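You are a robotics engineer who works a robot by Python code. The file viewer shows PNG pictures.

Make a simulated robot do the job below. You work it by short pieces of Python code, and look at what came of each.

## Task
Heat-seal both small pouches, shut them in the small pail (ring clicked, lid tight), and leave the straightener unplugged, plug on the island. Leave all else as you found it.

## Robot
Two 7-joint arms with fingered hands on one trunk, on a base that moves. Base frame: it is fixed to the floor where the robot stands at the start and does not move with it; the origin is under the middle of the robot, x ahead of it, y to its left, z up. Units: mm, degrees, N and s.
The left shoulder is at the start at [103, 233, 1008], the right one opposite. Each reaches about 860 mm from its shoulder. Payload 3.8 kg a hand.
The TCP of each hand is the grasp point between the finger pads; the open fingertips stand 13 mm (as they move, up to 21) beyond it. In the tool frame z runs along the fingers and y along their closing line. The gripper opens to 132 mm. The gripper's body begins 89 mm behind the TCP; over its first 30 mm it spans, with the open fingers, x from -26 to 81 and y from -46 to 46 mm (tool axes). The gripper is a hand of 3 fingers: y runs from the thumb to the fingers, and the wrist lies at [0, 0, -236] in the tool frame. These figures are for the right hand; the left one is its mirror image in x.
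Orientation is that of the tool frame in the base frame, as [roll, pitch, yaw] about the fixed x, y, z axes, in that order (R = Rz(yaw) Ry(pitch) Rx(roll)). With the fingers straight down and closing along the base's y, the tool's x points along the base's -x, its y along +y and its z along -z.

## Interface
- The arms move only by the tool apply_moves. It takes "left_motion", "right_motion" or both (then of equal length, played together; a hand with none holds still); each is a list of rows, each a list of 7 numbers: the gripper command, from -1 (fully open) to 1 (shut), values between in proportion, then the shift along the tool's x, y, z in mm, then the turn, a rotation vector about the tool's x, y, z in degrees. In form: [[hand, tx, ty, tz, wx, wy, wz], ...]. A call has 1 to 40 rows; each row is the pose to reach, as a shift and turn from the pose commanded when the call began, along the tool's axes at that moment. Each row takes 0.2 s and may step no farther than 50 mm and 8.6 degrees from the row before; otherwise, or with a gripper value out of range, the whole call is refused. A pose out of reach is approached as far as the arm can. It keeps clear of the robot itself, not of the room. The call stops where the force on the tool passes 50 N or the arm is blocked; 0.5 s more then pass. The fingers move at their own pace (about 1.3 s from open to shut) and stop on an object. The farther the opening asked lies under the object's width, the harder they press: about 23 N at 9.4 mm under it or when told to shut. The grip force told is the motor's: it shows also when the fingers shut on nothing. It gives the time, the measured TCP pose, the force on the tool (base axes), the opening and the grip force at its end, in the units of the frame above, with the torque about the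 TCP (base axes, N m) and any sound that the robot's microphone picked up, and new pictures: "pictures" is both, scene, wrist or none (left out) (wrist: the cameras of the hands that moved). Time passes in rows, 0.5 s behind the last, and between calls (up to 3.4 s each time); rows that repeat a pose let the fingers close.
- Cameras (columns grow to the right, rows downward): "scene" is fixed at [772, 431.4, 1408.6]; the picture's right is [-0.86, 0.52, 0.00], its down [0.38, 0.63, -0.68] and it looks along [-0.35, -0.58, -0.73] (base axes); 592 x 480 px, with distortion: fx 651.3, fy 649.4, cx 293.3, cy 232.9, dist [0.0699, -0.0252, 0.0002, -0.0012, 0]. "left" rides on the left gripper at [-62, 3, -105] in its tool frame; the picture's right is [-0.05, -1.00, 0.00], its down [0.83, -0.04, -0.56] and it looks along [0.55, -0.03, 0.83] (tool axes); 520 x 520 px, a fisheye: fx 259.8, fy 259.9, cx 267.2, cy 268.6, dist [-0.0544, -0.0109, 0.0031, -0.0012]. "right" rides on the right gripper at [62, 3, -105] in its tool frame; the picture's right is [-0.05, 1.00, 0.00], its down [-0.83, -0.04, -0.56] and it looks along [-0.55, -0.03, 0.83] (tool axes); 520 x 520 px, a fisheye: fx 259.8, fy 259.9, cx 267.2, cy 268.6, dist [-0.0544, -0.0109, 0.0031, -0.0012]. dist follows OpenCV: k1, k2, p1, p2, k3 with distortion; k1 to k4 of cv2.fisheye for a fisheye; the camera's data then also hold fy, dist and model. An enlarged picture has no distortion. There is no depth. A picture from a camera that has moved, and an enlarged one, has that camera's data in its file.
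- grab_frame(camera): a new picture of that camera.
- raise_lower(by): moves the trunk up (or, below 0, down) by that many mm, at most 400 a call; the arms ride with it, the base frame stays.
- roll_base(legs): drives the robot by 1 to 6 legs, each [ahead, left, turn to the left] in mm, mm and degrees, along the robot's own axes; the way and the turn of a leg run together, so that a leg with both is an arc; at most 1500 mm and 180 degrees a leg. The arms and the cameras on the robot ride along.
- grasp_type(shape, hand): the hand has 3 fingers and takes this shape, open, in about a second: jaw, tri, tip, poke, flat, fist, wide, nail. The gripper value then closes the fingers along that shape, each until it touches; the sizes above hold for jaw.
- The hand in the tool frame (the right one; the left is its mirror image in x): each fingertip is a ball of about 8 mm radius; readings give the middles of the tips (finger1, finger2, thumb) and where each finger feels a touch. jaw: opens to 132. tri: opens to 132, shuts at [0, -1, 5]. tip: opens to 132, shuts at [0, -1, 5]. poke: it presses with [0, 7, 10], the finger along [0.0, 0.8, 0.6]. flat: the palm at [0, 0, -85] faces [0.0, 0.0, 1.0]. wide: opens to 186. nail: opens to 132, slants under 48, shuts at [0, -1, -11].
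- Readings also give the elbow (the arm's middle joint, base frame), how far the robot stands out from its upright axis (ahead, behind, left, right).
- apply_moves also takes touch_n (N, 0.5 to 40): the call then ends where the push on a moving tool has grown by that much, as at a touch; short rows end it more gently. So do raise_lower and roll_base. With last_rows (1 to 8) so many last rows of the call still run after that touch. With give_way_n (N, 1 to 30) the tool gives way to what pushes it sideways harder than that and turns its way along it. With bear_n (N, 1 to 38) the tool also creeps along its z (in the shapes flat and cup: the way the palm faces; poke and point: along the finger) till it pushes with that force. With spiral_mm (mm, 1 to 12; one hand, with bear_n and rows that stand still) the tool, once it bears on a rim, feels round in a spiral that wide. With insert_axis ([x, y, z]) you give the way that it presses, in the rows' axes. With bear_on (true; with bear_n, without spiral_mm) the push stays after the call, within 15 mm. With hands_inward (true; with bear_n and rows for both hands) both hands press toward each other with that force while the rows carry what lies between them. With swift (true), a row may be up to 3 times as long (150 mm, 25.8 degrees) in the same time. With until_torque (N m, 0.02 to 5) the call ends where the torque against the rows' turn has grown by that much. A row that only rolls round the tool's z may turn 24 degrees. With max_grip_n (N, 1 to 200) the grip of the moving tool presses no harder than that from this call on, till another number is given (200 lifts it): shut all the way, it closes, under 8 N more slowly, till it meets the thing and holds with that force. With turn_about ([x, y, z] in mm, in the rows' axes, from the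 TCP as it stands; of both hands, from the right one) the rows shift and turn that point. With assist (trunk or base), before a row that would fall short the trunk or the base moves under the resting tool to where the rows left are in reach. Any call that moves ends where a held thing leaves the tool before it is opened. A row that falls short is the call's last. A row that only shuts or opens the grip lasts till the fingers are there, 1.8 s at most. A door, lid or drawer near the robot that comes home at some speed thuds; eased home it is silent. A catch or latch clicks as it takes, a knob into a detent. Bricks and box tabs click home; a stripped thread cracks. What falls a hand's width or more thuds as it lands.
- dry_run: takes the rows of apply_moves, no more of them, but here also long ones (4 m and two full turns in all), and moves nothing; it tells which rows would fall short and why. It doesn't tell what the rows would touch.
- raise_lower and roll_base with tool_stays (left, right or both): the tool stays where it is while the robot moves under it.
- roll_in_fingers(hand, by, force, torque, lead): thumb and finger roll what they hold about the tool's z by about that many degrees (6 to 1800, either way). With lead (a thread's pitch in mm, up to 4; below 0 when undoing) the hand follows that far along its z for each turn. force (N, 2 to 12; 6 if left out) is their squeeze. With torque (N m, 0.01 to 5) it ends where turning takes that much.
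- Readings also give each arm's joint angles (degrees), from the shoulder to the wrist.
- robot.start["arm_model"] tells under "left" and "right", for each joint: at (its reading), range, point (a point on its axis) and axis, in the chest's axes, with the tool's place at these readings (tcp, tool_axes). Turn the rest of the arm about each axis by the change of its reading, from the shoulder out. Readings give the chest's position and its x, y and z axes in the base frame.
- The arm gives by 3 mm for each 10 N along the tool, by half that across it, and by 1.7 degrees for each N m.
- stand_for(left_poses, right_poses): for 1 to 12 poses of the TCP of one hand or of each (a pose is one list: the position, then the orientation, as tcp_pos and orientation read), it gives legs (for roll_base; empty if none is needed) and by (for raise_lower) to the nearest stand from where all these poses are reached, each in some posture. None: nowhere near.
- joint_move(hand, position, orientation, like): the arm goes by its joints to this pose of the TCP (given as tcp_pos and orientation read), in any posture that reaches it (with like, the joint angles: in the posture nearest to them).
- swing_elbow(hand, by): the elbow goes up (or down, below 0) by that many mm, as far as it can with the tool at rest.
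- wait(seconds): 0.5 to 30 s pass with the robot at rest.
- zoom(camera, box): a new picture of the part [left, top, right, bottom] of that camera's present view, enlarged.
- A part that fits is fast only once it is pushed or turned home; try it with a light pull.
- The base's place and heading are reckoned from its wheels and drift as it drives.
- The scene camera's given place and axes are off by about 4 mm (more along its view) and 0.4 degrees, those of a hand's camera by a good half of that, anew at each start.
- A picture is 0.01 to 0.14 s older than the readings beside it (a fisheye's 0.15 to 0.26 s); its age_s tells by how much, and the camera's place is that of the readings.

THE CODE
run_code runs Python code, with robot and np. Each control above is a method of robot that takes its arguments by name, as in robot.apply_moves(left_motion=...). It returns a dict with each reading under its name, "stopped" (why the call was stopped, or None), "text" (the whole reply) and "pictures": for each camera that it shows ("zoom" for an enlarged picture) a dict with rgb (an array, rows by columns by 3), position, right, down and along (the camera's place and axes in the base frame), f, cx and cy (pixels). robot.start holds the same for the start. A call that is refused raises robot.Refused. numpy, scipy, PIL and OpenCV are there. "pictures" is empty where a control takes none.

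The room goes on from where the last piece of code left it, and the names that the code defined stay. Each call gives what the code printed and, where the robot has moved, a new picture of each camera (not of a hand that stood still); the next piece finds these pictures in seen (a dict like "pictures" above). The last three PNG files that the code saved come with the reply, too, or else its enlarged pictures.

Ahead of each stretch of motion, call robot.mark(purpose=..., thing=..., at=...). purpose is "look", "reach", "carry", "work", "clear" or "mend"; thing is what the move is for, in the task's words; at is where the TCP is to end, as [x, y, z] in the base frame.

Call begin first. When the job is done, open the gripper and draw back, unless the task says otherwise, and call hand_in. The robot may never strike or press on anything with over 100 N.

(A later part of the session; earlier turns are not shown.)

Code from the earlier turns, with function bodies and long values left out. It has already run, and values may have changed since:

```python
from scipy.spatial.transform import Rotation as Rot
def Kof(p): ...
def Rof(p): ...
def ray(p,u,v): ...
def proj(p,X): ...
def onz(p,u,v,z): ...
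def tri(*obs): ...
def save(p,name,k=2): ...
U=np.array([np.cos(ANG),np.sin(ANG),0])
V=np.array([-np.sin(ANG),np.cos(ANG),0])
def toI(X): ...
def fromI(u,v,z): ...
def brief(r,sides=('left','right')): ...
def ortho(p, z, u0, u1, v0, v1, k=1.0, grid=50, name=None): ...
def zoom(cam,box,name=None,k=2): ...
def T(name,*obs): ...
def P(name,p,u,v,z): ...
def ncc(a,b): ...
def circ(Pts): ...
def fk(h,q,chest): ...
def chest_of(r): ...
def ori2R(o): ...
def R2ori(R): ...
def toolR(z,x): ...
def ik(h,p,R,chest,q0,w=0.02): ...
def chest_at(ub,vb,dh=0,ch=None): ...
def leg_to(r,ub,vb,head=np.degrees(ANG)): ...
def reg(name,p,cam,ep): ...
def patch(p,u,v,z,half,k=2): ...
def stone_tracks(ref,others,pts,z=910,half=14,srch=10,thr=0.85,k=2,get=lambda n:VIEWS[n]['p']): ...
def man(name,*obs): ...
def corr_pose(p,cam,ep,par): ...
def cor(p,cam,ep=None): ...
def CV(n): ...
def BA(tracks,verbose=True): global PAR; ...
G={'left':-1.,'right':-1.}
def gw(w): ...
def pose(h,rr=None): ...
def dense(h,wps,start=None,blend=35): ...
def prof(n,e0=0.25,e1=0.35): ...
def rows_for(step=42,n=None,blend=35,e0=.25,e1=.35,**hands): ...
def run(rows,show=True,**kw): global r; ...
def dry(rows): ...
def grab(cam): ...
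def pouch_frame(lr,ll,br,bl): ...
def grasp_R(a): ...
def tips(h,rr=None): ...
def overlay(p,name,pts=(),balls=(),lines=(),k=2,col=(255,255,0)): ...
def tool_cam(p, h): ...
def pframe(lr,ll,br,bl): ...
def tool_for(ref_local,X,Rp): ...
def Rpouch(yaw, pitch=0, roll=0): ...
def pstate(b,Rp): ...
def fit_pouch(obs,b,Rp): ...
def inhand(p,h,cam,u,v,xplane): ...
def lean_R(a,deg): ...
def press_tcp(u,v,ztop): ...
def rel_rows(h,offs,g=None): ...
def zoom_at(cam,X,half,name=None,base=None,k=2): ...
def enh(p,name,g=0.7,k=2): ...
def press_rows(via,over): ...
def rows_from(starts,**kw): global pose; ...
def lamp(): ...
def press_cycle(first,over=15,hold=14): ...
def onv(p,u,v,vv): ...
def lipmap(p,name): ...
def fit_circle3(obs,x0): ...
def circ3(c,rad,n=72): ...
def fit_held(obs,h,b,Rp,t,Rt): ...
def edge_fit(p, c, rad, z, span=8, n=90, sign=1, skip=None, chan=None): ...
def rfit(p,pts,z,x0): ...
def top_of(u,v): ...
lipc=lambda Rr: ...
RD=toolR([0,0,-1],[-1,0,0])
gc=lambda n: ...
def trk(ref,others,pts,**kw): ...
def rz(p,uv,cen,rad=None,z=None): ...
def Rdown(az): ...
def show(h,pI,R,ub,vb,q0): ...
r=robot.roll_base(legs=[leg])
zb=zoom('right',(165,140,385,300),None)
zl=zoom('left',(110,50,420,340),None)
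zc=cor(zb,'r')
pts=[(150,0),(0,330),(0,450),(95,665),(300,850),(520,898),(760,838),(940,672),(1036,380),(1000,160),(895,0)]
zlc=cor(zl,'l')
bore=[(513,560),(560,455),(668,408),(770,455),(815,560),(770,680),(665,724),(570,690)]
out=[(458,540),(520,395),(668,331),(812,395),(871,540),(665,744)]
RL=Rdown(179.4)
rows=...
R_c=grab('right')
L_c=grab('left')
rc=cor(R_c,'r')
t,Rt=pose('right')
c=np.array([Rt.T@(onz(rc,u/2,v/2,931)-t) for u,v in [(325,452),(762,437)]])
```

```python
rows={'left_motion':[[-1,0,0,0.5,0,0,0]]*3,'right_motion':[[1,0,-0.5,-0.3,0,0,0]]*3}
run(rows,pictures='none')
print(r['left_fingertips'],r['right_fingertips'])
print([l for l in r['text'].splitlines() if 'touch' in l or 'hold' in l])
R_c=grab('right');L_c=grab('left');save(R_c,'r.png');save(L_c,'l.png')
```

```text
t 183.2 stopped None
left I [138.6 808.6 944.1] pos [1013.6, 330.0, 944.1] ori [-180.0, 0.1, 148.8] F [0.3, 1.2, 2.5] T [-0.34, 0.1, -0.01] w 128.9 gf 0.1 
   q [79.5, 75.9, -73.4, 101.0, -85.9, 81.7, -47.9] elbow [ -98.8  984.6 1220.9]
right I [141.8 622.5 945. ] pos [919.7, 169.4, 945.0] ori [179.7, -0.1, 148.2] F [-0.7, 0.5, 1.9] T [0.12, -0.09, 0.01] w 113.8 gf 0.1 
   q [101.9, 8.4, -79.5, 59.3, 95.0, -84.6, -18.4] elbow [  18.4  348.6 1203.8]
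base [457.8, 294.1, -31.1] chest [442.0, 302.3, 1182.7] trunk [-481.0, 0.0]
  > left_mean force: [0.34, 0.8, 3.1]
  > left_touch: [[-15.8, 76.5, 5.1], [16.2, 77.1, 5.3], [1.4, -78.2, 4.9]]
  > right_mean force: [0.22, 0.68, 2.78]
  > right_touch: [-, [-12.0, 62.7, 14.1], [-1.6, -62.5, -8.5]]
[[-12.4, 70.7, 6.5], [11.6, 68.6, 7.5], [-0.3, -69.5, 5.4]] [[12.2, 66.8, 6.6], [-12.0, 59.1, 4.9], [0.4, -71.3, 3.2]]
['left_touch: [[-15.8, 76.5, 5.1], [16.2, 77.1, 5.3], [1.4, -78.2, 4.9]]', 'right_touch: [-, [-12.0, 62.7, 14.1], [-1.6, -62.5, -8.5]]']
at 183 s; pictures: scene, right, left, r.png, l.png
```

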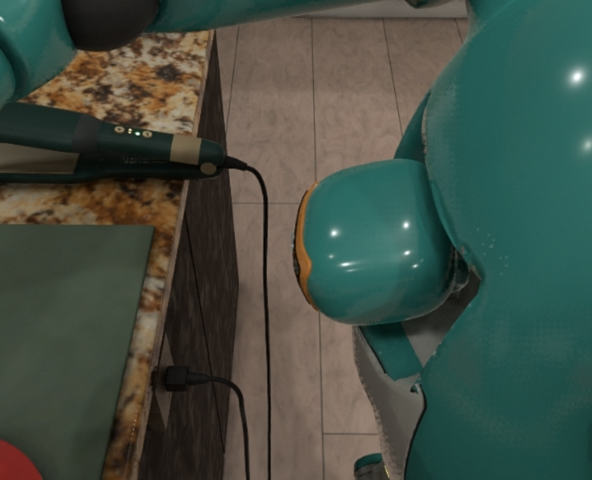

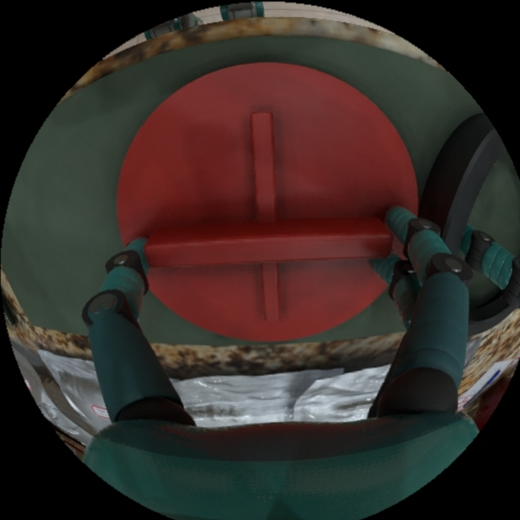

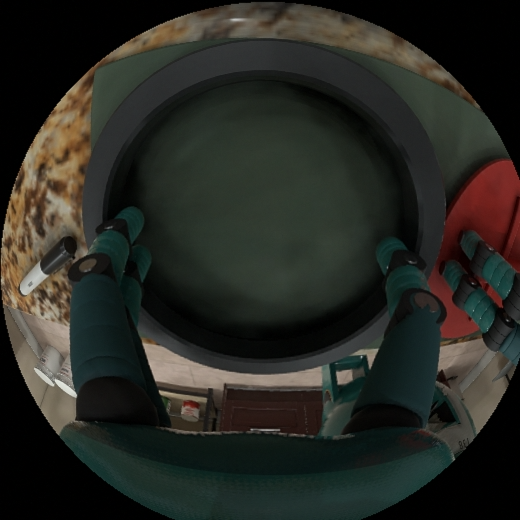

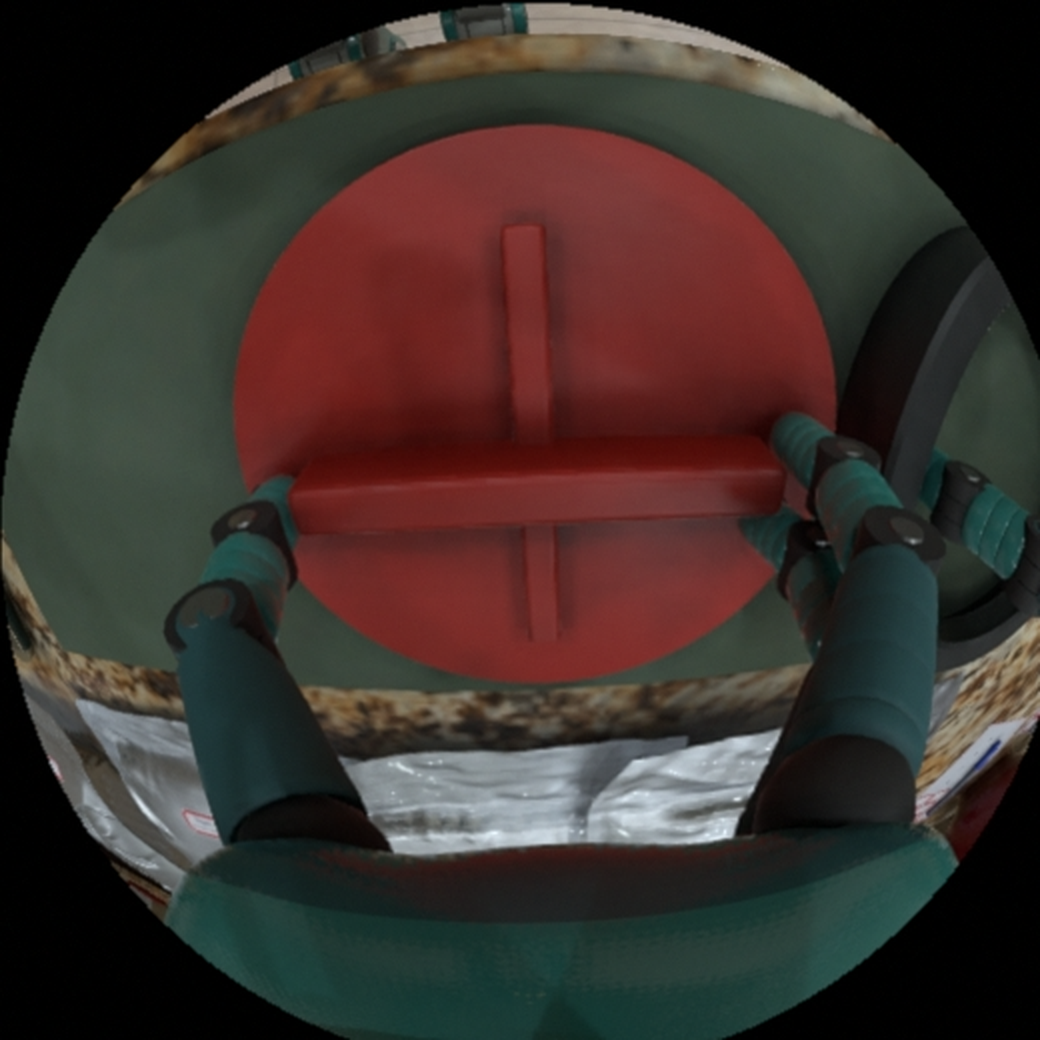

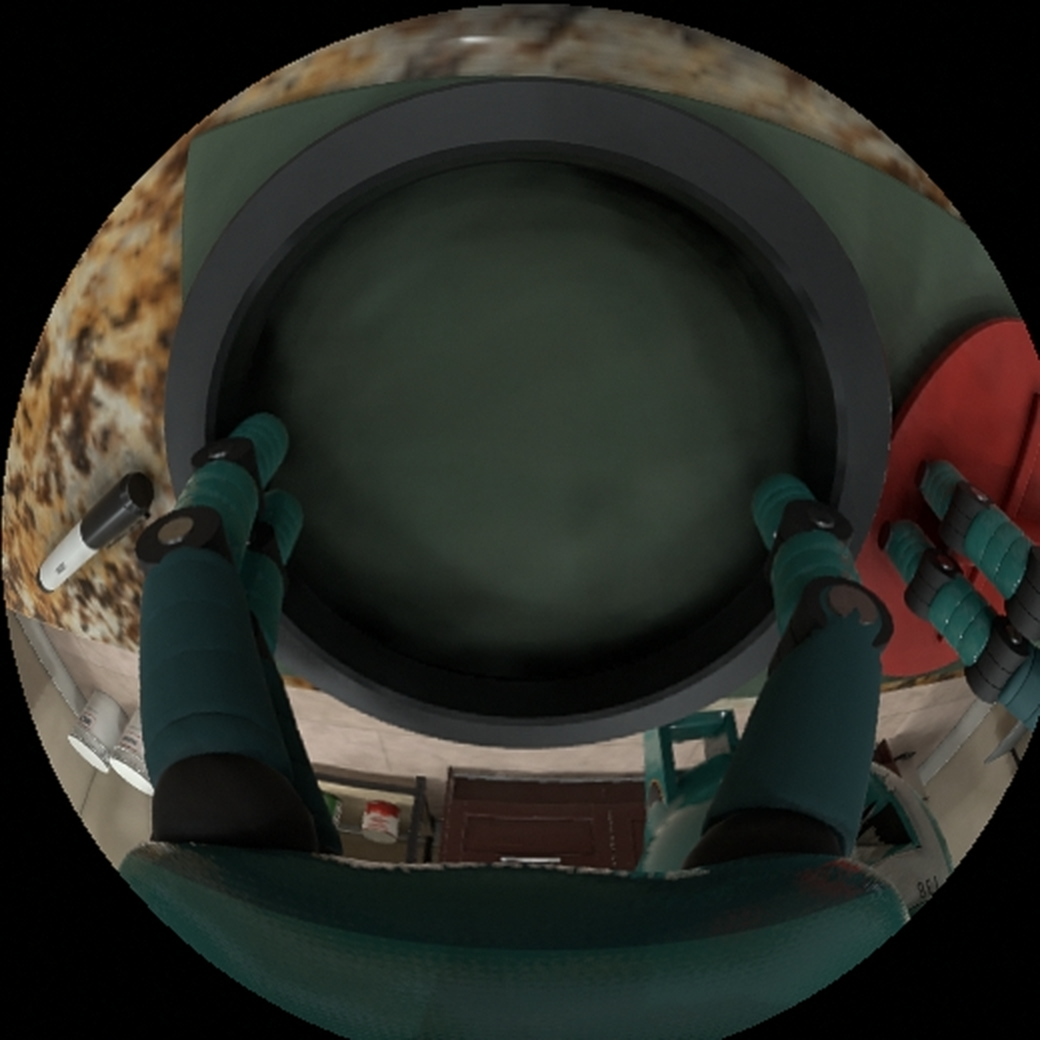

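```python
r=robot.wait(seconds=0.5);brief(r)
print(r['left_fingertips'],r['right_fingertips'])
print([l for l in r['text'].splitlines() if 'touch' in l or 'hold' in l])
R_c=grab('right');save(R_c,'r.png')
zoom('right',(350,180,470,300),'z1.png',1.5);zoom('left',(205+230,215,520,320),'z2.png',1.5)
```

```text
t 183.7 stopped None
left I [138.7 807.8 943.6] pos [1013.2, 329.3, 943.6] ori [-179.8, 0.1, 148.8] F [-0.1, -0.6, 2.6] T [-0.29, 0.24, 0.01] w 129.5 gf 0.0 
   q [79.5, 76.0, -73.3, 101.0, -85.8, 81.6, -47.9] elbow [ -98.8  984.6 1220.9]
right I [141.5 620.6 946. ] pos [918.4, 167.9, 946.0] ori [179.7, 0.0, 148.1] F [-2.8, -1.8, 4.2] T [0.18, -0.18, -0.02] w 109.6 gf 23.4 
   q [101.9, 8.5, -79.5, 59.4, 95.0, -84.7, -18.3] elbow [  21.2  350.8 1206.5]
base [457.8, 294.1, -31.1] chest [441.9, 300.7, 1183.7] trunk [-481.0, 0.0]
[[-12.5, 70.8, 6.4], [11.7, 71.4, 6.6], [-0.1, -67.6, 5.5]] [[12.7, 66.4, 5.4], [-13.3, 54.7, 5.6], [0.0, -65.9, 3.8]]
['left_touch: [[-16.3, 77.4, 4.1], [16.2, 78.1, 4.8], [1.3, -76.9, 6.8]]', 'right_touch: [[11.4, 60.3, 3.1], [-10.1, 57.7, 13.7], [0.1, -60.1, -1.1]]']
at 184 s; pictures: scene, right, r.png, z1.png, z2.png
```

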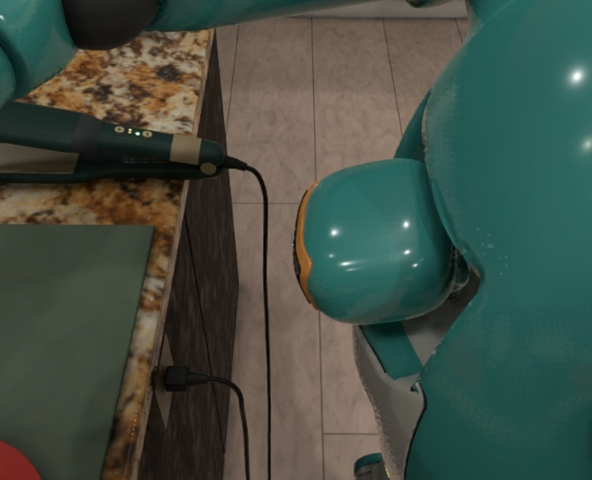

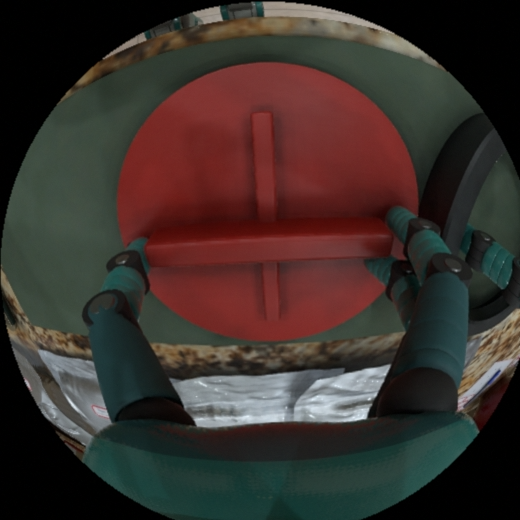

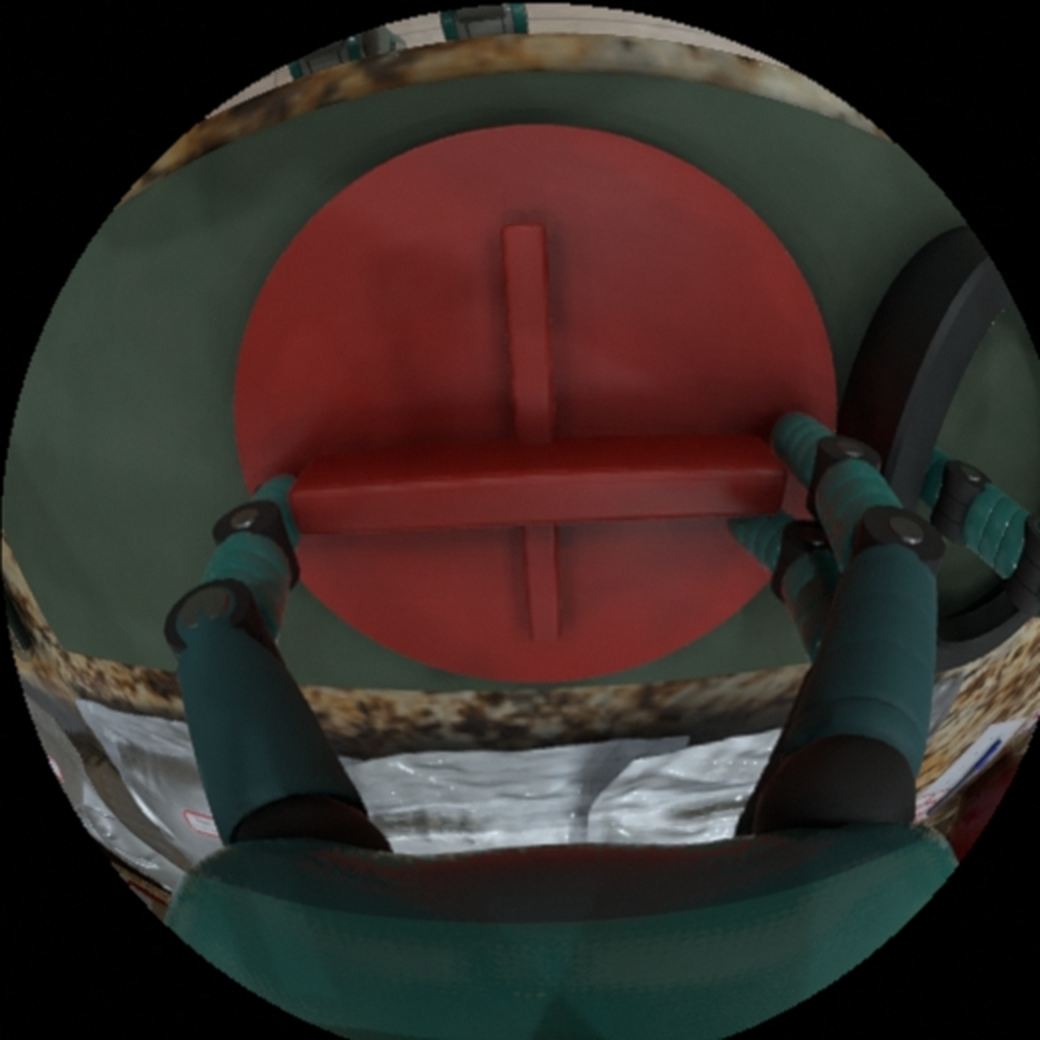

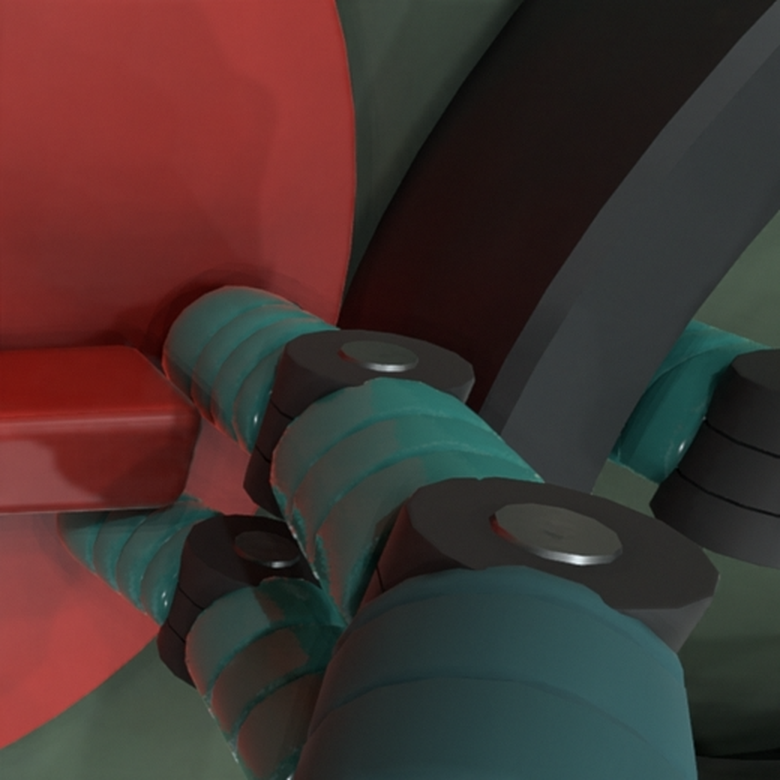

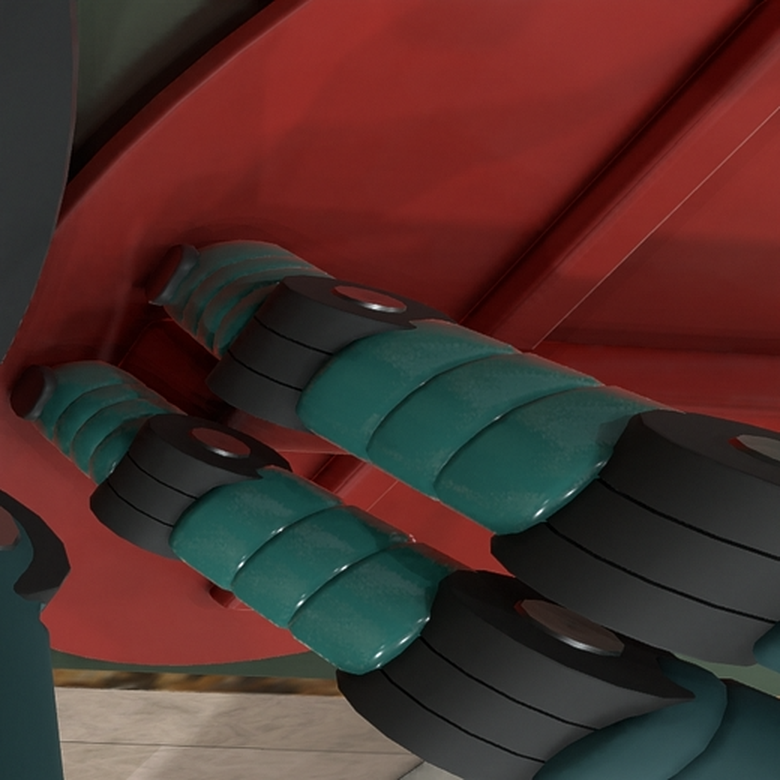

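```python
rc=cor(R_c,'r');t,Rt=pose('right')
for z in (949,951,953):
    c=np.array([Rt.T@(onz(rc,u/2,v/2,z)-t) for u,v in [(291,490),(302,535),(776,517),(785,472)]]);print(z,np.round(c,1).tolist(),np.round(c.mean(0),1))
robot.mark(purpose='mend',thing='lid',at=[float(x) for x in t+Rt@np.array([7,0,0])])
rows={'right_motion':[[-1,0,0,-1.2,0,0,0],[-1,0,0,-1.2,0,0,0],[-1,7,0,-1.2,0,0,-5.2]]}
run(rows,pictures='none')
print(r['right_fingertips'],[l for l in r['text'].splitlines() if 'touch' in l])
R_c=grab('right');save(R_c,'r.png')
```

```text
949 [[5.1, -62.9, -3.3], [-8.1, -63.7, -3.3], [-9.5, 58.4, -2.7], [3.3, 58.5, -2.7]] [-2.3 -2.5 -3. ]
951 [[6.1, -61.7, -5.3], [-6.9, -62.5, -5.3], [-8.3, 57.3, -4.7], [4.4, 57.4, -4.7]] [-1.2 -2.4 -5. ]
953 [[7.0, -60.5, -7.3], [-5.7, -61.3, -7.3], [-7.0, 56.1, -6.7], [5.4, 56.3, -6.7]] [-0.1 -2.4 -7. ]
t 184.8 stopped None
right I [135.9 620.1 945.2] pos [913.3, 170.4, 945.2] ori [179.9, 0.2, 153.3] F [-1.0, -0.3, -0.2] T [0.0, 0.0, -0.02] w 131.3 gf 0.0 
   q [101.7, 9.1, -79.3, 61.8, 94.4, -84.6, -21.6] elbow [  21.   344.7 1205.2]
base [457.8, 294.1, -31.1] chest [442.1, 300.8, 1183.7] trunk [-481.0, 0.0]
  > left_touch: [[-16.0, 81.1, 3.5], [15.4, 79.9, 3.2], [1.3, -74.5, 6.3]]
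[[12.0, 73.8, 4.6], [-11.8, 77.2, 4.3], [-0.4, -74.1, 4.2]] ['left_touch: [[-16.0, 81.1, 3.5], [15.4, 79.9, 3.2], [1.3, -74.5, 6.3]]']
at 185 s; pictures: scene, right, r.png
```

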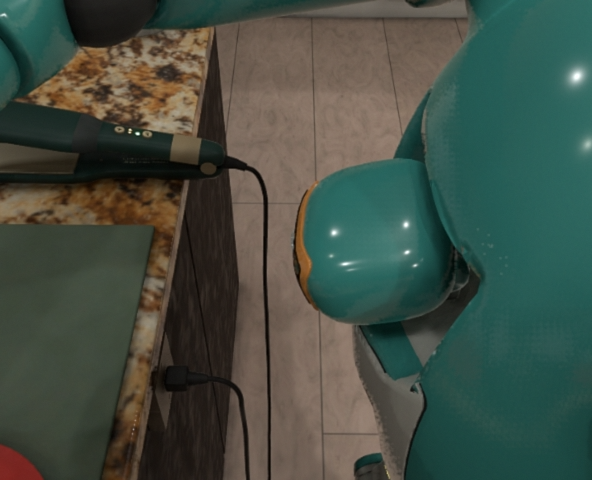

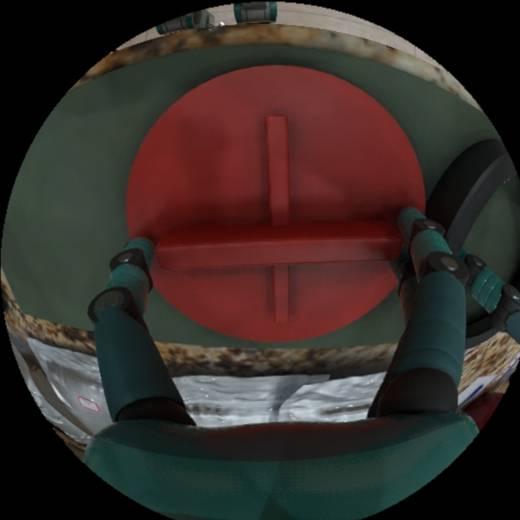

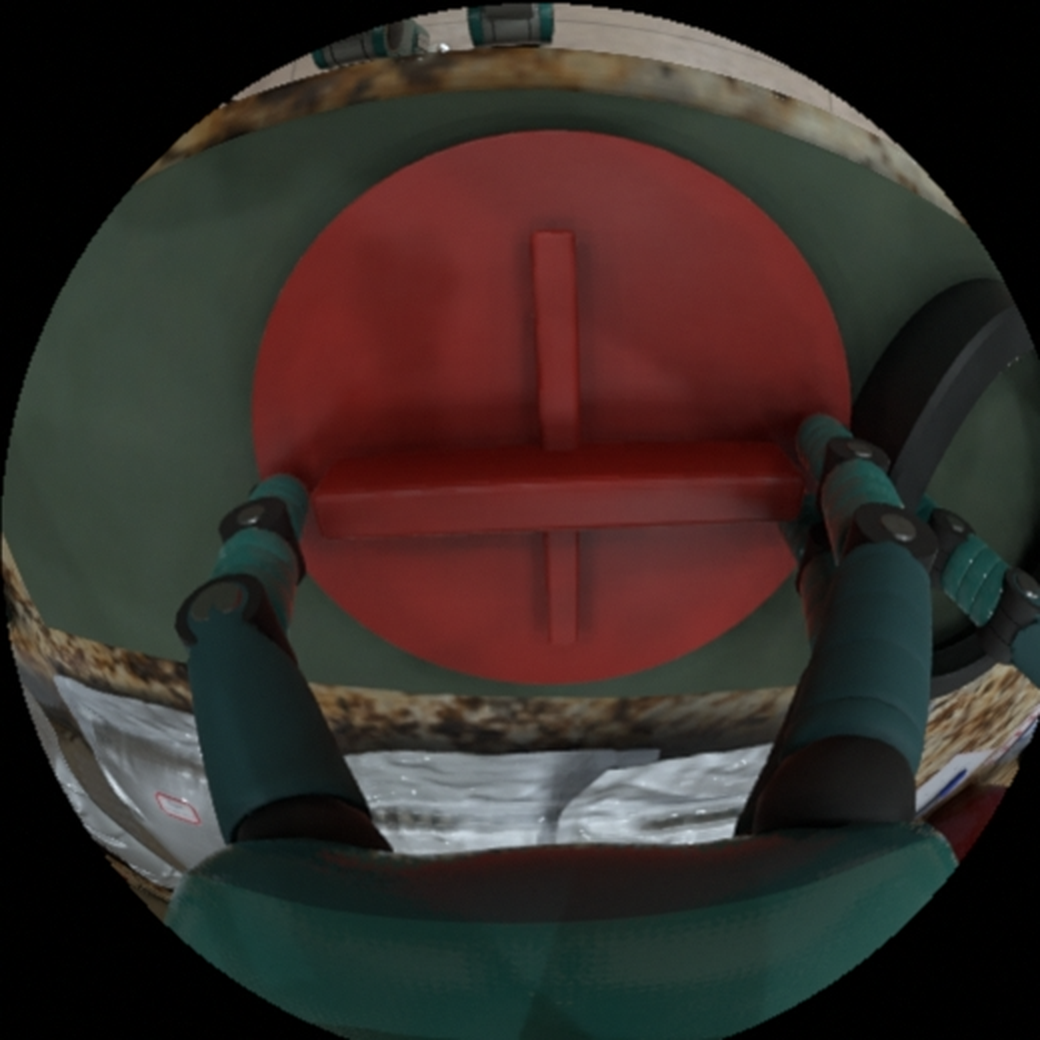

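```python
rc=cor(R_c,'r');t,Rt=pose('right')
for z in (949,951):
    c=np.array([Rt.T@(onz(rc,u/2,v/2,z)-t) for u,v in [(310,494),(320,539),(797,520),(807,476)]]);print(z,np.round(c,1).tolist(),np.round(c.mean(0),1))
# earlier end middles (same camera) were x=-0.4 (thumb end) and -2.0 (finger end) when finger 1 caught the corner and finger 2 passed: true about +0.8
e0=c[:2].mean(0);e1=c[2:].mean(0);print(e0,e1)
bias=2.0
d0=e0[0]+bias*0.6-0;d1=e1[0]+bias+12
th=-(d1-d0)/133;sx=(d0+d1)/2;sy=(e0[1]+e1[1])/2+1.0
print(sx,sy,np.degrees(th))
```

```text
949 [[4.3, -57.9, -3.9], [-8.9, -58.8, -3.9], [-10.0, 65.5, -3.7], [3.0, 65.7, -3.7]] [-2.9  3.6 -3.8]
951 [[5.3, -56.8, -5.9], [-7.6, -57.7, -5.9], [-8.7, 64.2, -5.7], [4.1, 64.4, -5.7]] [-1.7  3.5 -5.8]
[ -1.2 -57.3  -5.9] [-2.3 64.3 -5.7]
5.853731754668713 4.514892821521563 -5.029697134989812
at 185 s; pictures: none, as the robot has not moved
```

```python
g=gw(103)
rows={'right_motion':[[-1,1,5,-0.3,0,0,-0.5],[-1,5.8,5.5,-0.3,0,0,-5.0],[-1,5.8,5.5,-0.3,0,0,-5.0],[g,5.8,5.5,-0.3,0,0,-5.0],[g,5.8,5.5,-0.3,0,0,-5.0],[g,5.8,5.5,-0.3,0,0,-5.0],[g,5.8,5.5,-0.3,0,0,-5.0]]}
run(rows,pictures='none')
print(r['right_fingertips'])
R_c=grab('right');save(R_c,'r.png');zoom('right',(350,180,470,300),'z1.png',1.5);zoom('right',(100,200,200,300),'z2.png',1.5)
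```

```text
t 187.5 stopped None
right I [128.6 626.  946.5] pos [910.2, 179.2, 946.5] ori [179.7, -0.1, 158.2] F [-0.2, -0.5, 4.4] T [0.19, 0.09, 0.02] w 113.3 gf 22.9 
   q [102.4, 8.7, -80.1, 62.1, 95.8, -84.0, -25.8] elbow [  15.9  349.4 1208.9]
base [457.9, 294.1, -31.1] chest [441.0, 302.8, 1183.4] trunk [-481.0, 0.0]
  > left_mean force: [-0.26, -0.55, 3.93]
  > left_touch: [[-15.1, 79.0, 3.5], [16.5, 79.3, 3.9], [1.0, -75.6, 6.4]]
  > right_mean force: [0.02, -0.52, 1.5]
  > right_touch: [[11.0, 60.1, 15.9], [-10.6, 63.2, 0.6], [-0.6, -57.2, -1.2]]
[[12.0, 54.8, 7.8], [-11.6, 68.3, 6.0], [0.4, -62.4, 5.9]]
at 188 s; pictures: scene, right, r.png, z1.png, z2.png
```

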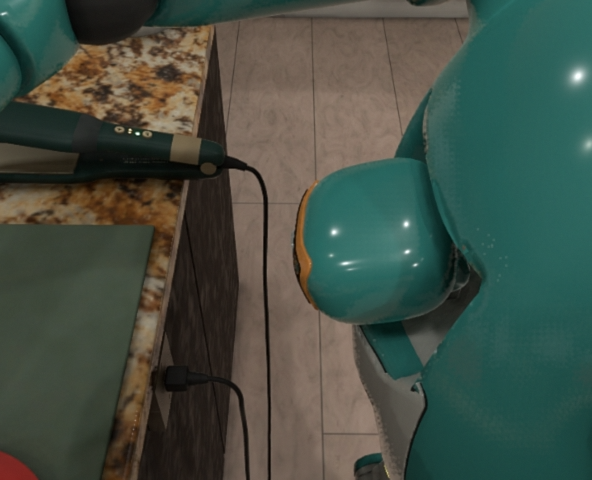

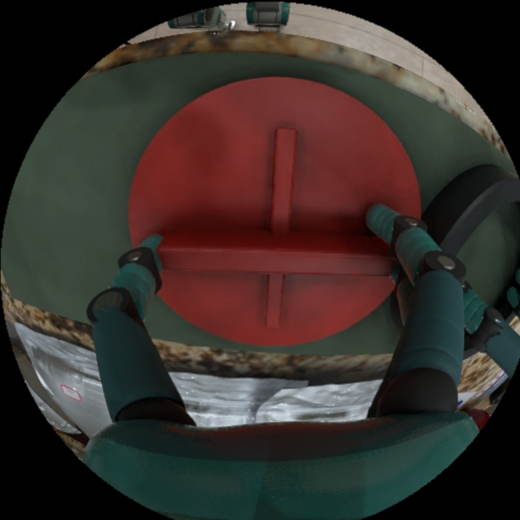

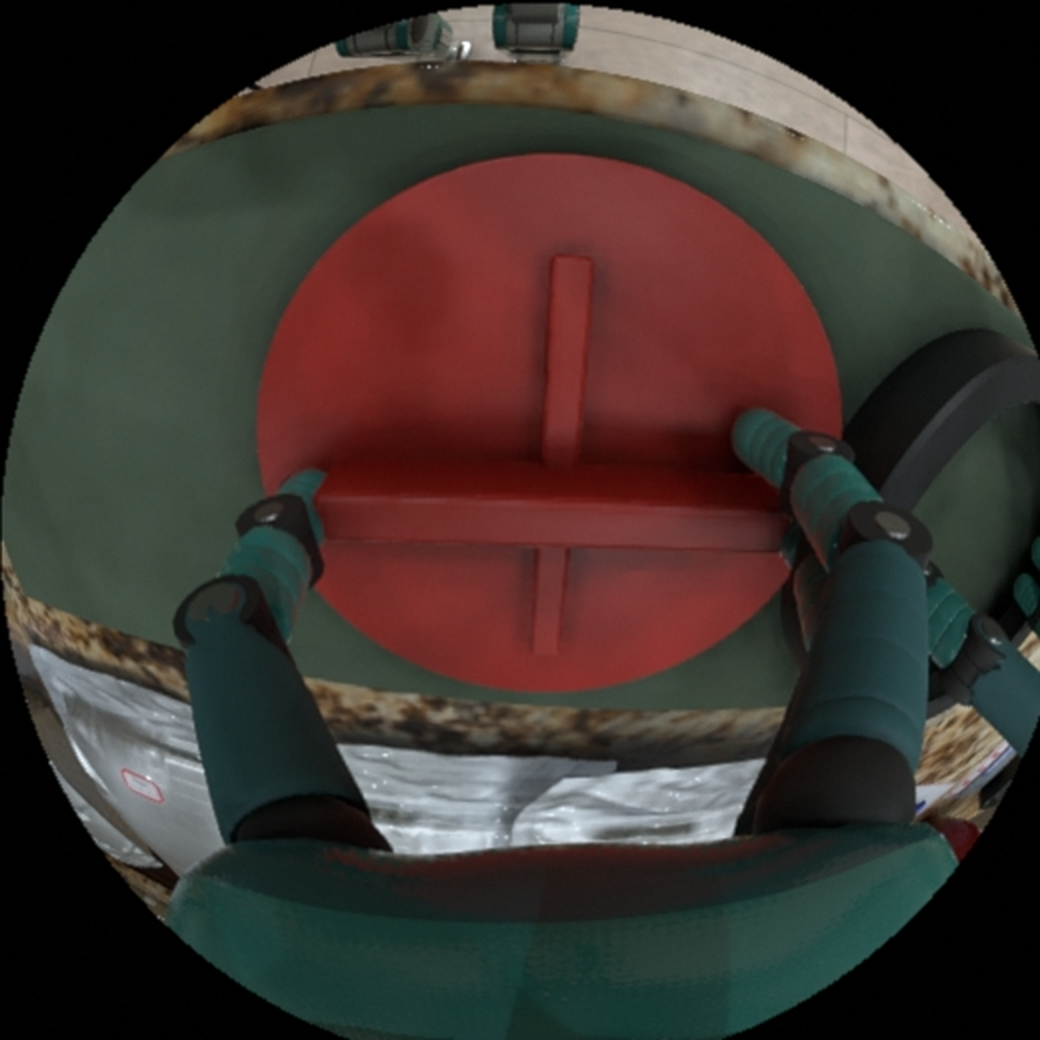

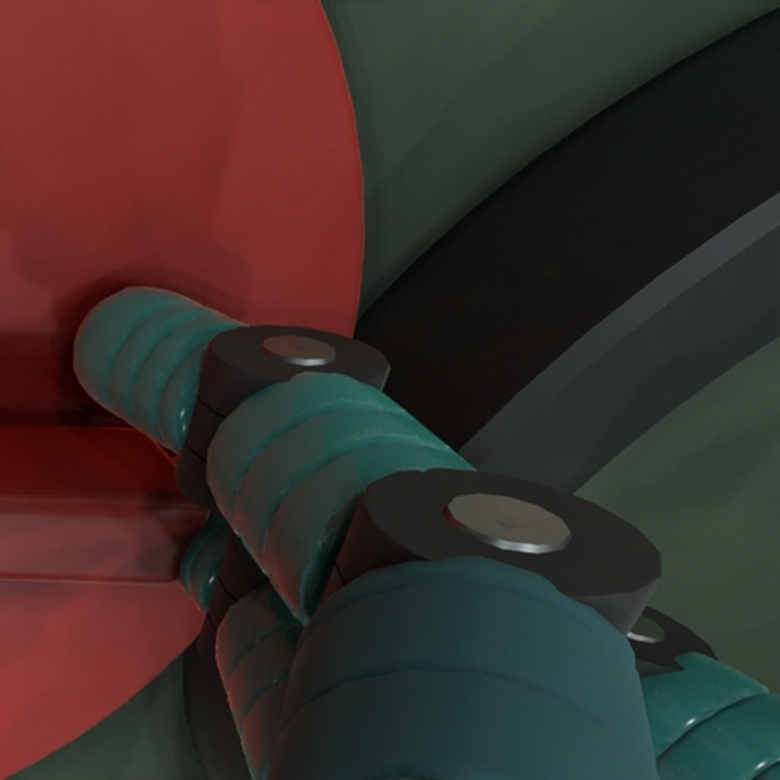

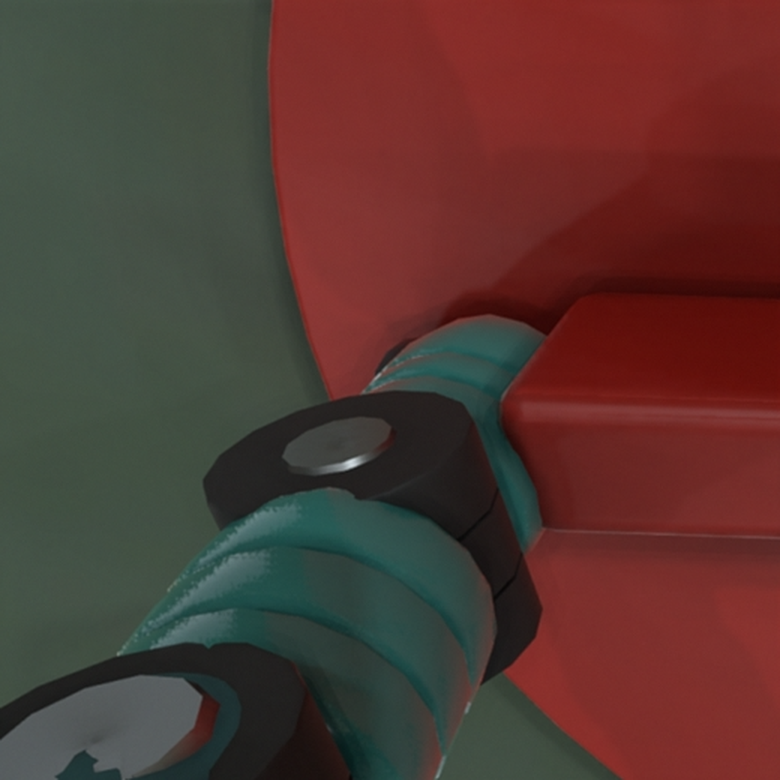

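```python
robot.mark(purpose='carry',thing='ring and lid',at=[float(x) for x in fromI(124,-165,1100)])
offs=[[0,0,z] for z in (5,12,21,30)]
L_d=grab('left')
rows={**rel_rows('left',offs),**rel_rows('right',offs)}
run(rows,pictures='none')
R_e=grab('right');L_e=grab('left');save(R_e,'r.png');save(L_e,'l.png')
```

```text
t 188.8 stopped None
left I [139.4 808.8 973.6] pos [1014.4, 329.8, 973.6] ori [179.6, 0.1, 148.7] F [-0.3, 0.0, -0.6] T [0.0, 0.02, 0.04] w 129.5 gf 0.1 
   q [81.9, 76.7, -72.0, 101.0, -84.2, 85.0, -48.0] elbow [-103.6  983.8 1233.3]
right I [126.8 624.4 975.5] pos [907.8, 178.8, 975.5] ori [179.9, 0.2, 158.3] F [-0.3, 0.2, -0.5] T [-0.03, -0.01, 0.01] w 109.6 gf 20.1 
   q [104.7, 9.6, -78.2, 62.5, 96.8, -86.6, -25.5] elbow [  18.6  344.3 1226.9]
base [457.8, 294.1, -31.1] chest [441.5, 302.8, 1183.4] trunk [-481.0, 0.0]
  > left_touch: [[-16.1, 81.4, 2.8], [16.9, 81.1, 10.1], [1.1, -73.9, 6.1]]
  > right_touch: [[7.0, 56.3, 16.2], [-11.1, 63.1, 0.2], [-0.4, -56.1, -1.3]]
at 189 s; pictures: scene, right, left, r.png, l.png
```

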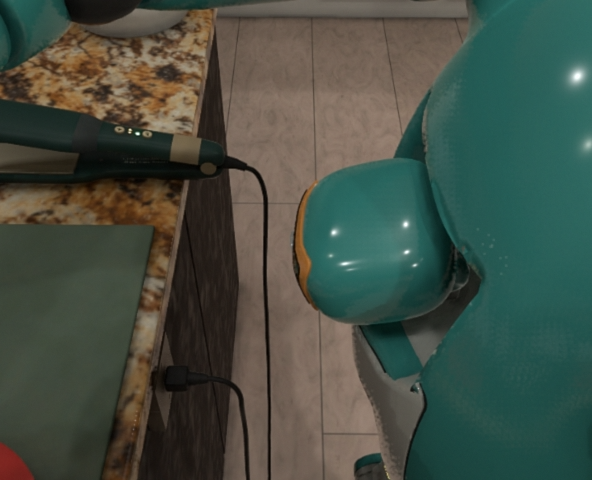

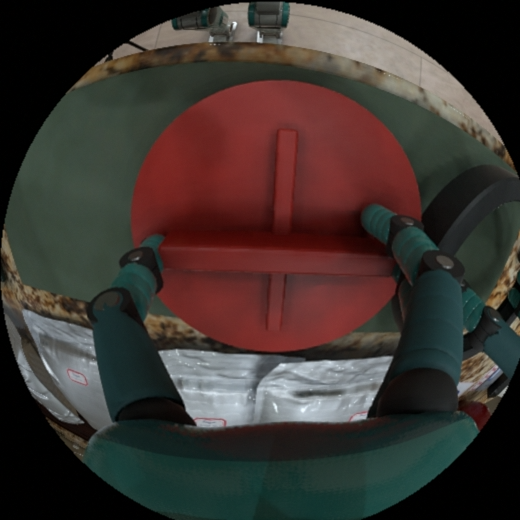

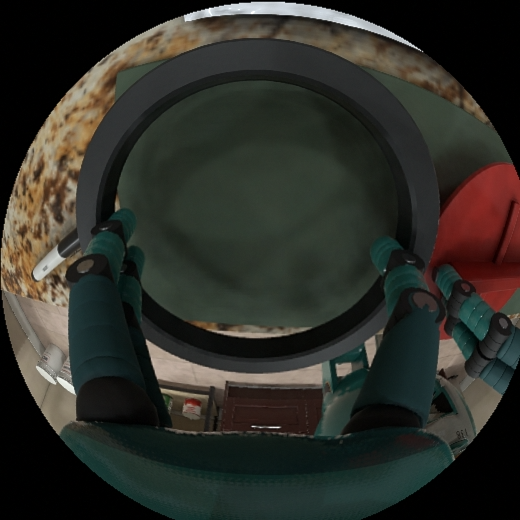

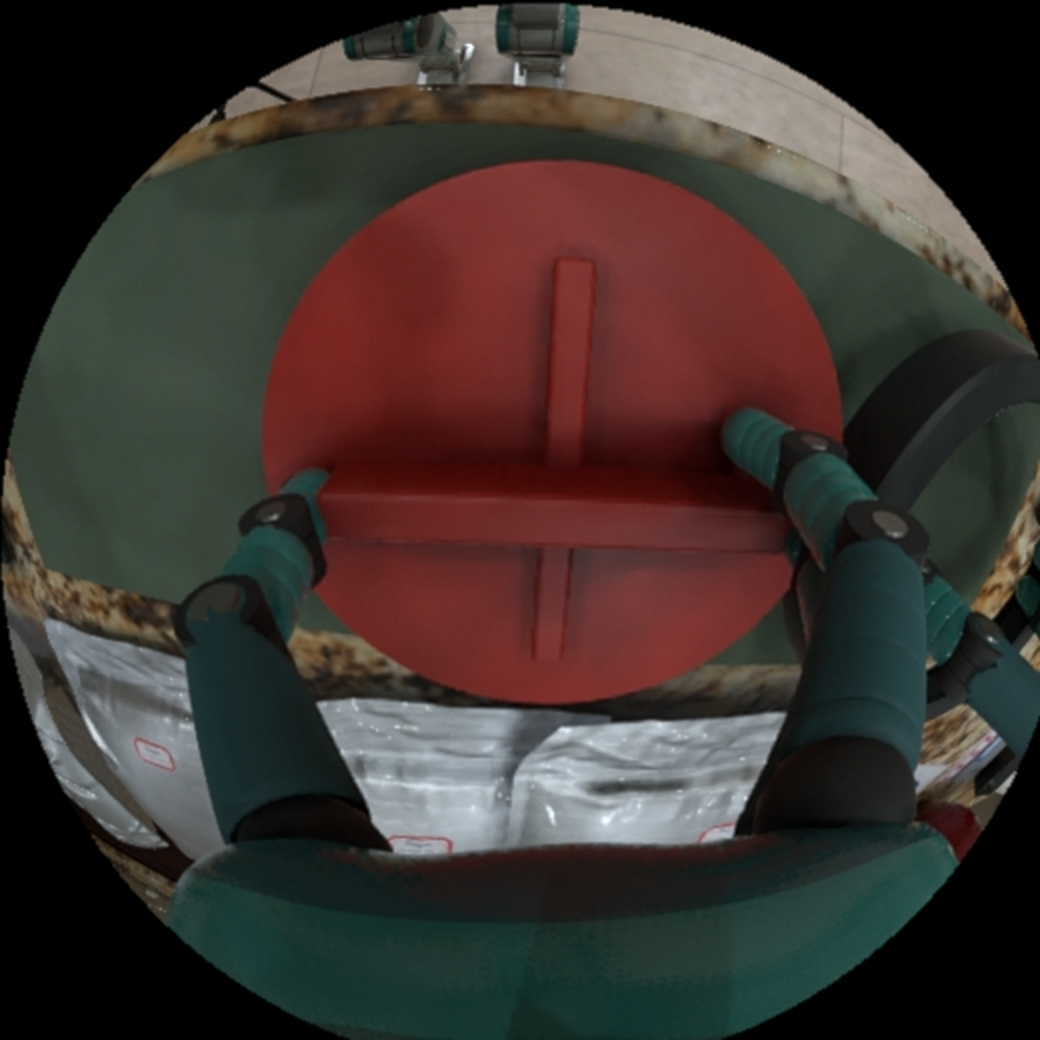

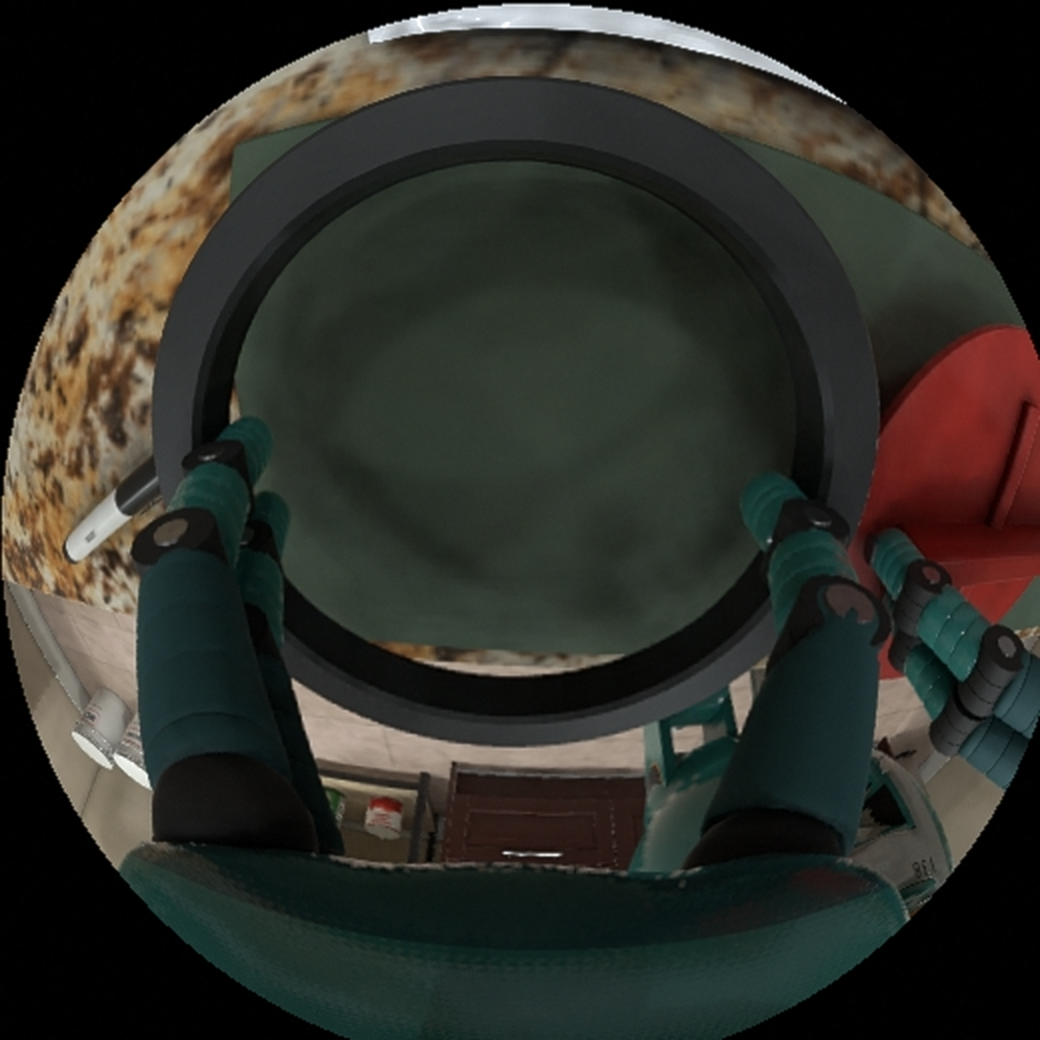

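```python
sc=cor(grab('scene'),'s');P('wall',sc,600,35,0)
ub,vb=toI([r['robot x, y, heading'][0],r['robot x, y, heading'][1],0])[:2];print(ub,vb)
VB2=-70;dv=VB2-vb
show('left',(124,-165,1110),RD,-317,VB2,np.array(r['left_joint angles']))
show('left',(124,-165,1055),RD,-317,VB2,np.array(r['left_joint angles']))
show('right',(110,-400,1110),Rdown(285),-317,VB2,np.array([100,70,-72,100,105,-95,-150.]))
show('right',(124,-165,1070),Rdown(322),-317,VB2,np.array([100,70,-72,100,105,-95,-150.]))
rows=rows_for(step=40,left=[(fromI(138,800,1040),RD,-1),(fromI(132,690,1110),RD,-1),(fromI(124,-165-dv,1112),RD,-1)],
 right=[(fromI(127,605,1042),Rdown(198),G['right']),(fromI(122,480,1112),Rdown(222),G['right']),(fromI(110,-400-dv,1114),Rdown(285),G['right'])],blend=50)
dry(rows)
```

```text
wall [ -169.9 -1795.1    -0. ]
-317.61931836896446 489.13219136049804
left (124, -165, 1110) base -317 -70 q [114.  20. -71.  67. -75.  98. -17.] err 0.0 0.0 sh [-314.  104. 1180.] elbow [  13.  108. 1299.]
left (124, -165, 1055) base -317 -70 q [109.  19. -73.  71. -79.  93. -15.] err 0.0 0.0 sh [-314.  104. 1180.] elbow [  22.  115. 1268.]
right (110, -400, 1110) base -317 -70 q [  98.   84.  -72.  102.  108.  -98. -154.] err 0.0 0.0 sh [-314. -244. 1180.] elbow [-130. -570. 1295.]
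right (124, -165, 1070) base -317 -70 q [ 102.   51.  -72.   98.  104.  -94. -162.] err 0.0 0.0 sh [-314. -244. 1180.] elbow [  -4. -434. 1278.]
18 rows: every row is in reach
left fingertips at the last pose, as now bent (base frame): [[834.0, 40.0, 1105.0], [813.0, 52.0, 1104.0], [751.0, -73.0, 1105.0]]
right fingertips at the last pose, as now bent (base frame): [[599.0, -206.0, 1107.0], [591.0, -179.0, 1109.0], [714.0, -228.0, 1109.0]]
at 189 s; pictures: scene
```

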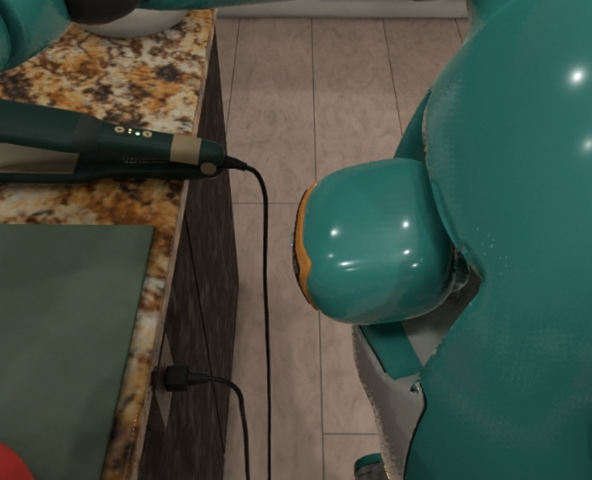

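```python
def path(h,rows):
    t,Rt=pose(h);return np.array([t+Rt@np.array(x[1:4]) for x in rows[h+'_motion']])
n=20
Lp=toI(pose('left')[0]);Rp=toI(pose('right')[0])
fs=prof(n,.3,.3)[0]
def mk(h,Ps,Rs,g):
    t,Rt=pose(h);return [[g]+[float(x) for x in Rt.T@(p-t)]+[float(x) for x in np.degrees(Rot.from_matrix(Rt.T@R).as_rotvec())] for p,R in zip(Ps,Rs)]
def sm(x): x=np.clip(x,0,1);return x*x*(3-2*x)
Le=np.array([124,-165-dv,1112.]);Re=np.array([110,-400-dv,1114.])
def pp(a,b,f,fv): 
    fz=np.sin(np.clip(f/0.55,0,1)*np.pi/2);return fromI(a[0]+(b[0]-a[0])*fv,a[1]+(b[1]-a[1])*fv,a[2]+(b[2]-a[2])*fz)
fv=fs**1.25
az0=np.degrees(np.arctan2(pose('right')[1][:,0]@V,pose('right')[1][:,0]@U))%360;print(az0)
rows={'left_motion':mk('left',[pp(Lp,Le,f,w) for f,w in zip(fs,fv)],[RD]*n,-1.),'right_motion':mk('right',[pp(Rp,Re,f,w) for f,w in zip(fs,fv)],[Rdown(az0+(285-az0)*w) for w in fv],G['right'])}
print(np.round(np.linalg.norm(path('left',rows)-path('right',rows),axis=1)))
print(np.round(toI(path('right',rows))[:,1:]).T)
run(rows,pictures='none')
if r['stopped'] is None:
    leg=leg_to(r,-317,VB2);print(leg)
    r=robot.roll_base(legs=[leg]);brief(r)
R_f=grab('right');L_f=grab('left');save(R_f,'r.png');save(L_f,'l.png')
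```

```text
189.60000000000002
[185. 186. 187. 189. 191. 194. 197. 200. 203. 207. 210. 214. 217. 221. 225. 228. 231. 233. 234. 235.]
[[ 620.  612.  601.  585.  566.  541.  514.  485.  455.  424.  392.  359.  325.  290.  257.  228.  204.  184.  169.  159.]
 [ 985.  997. 1011. 1029. 1047. 1067. 1084. 1098. 1108. 1113. 1114. 1114. 1114. 1114. 1114. 1114. 1114. 1114. 1114. 1114.]]
t 193.3 stopped None
left I [ 124.7  394.8 1109.4] pos [786.7, -16.3, 1109.4] ori [180.0, 0.2, 148.8] F [0.7, -0.4, -0.9] T [0.02, 0.02, -0.05] w 130.0 gf 0.1 
   q [114.3, 19.5, -71.2, 67.2, -75.3, 97.8, -16.7] elbow [  14.6  666.7 1299.4]
right I [ 111.5  159.3 1113.3] pos [653.1, -210.6, 1113.3] ori [179.9, 0.1, -106.4] F [0.0, -0.5, -1.3] T [-0.05, 0.0, -0.03] w 110.4 gf 18.4 
   q [88.0, 81.8, -56.5, 101.1, 105.0, -104.7, -152.1] elbow [-119.7  -14.7 1268.1]
base [457.8, 294.1, -31.1] chest [442.4, 301.4, 1182.1] trunk [-481.0, 0.0]
  > left_touch: [[-16.4, 79.7, 3.7], [16.3, 79.3, 5.0], [1.5, -74.7, 6.0]]
  > right_touch: [[7.1, 57.4, 16.5], [-11.4, 63.1, 1.9], [-1.2, -57.0, -0.9]]
[-0.3565520291993968, -559.1327045368301, -0.1999999999999993]
t 199.4 stopped None
left I [ 124.2 -176.3 1110.7] pos [489.6, -504.0, 1110.7] ori [-179.9, 0.2, 148.7] F [-0.3, -0.2, -1.7] T [0.01, -0.01, 0.01] w 129.8 gf 0.2 
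   q [114.3, 19.5, -71.2, 67.5, -75.3, 97.8, -16.5] elbow [  13.8   98.6 1296.4]
right I [ 112.  -409.7 1114.3] pos [357.9, -697.1, 1114.3] ori [180.0, 0.0, -106.7] F [-1.1, 0.5, -0.3] T [-0.01, 0.03, 0.01] w 110.4 gf 17.7 
   q [88.1, 81.8, -56.5, 101.0, 105.0, -104.8, -152.0] elbow [-113.4 -582.7 1269.8]
base [161.5, -193.8, -31.1] chest [147.4, -186.2, 1182.4] trunk [-480.0, 1.0]
at 199 s; pictures: scene, right, left, r.png, l.png
```

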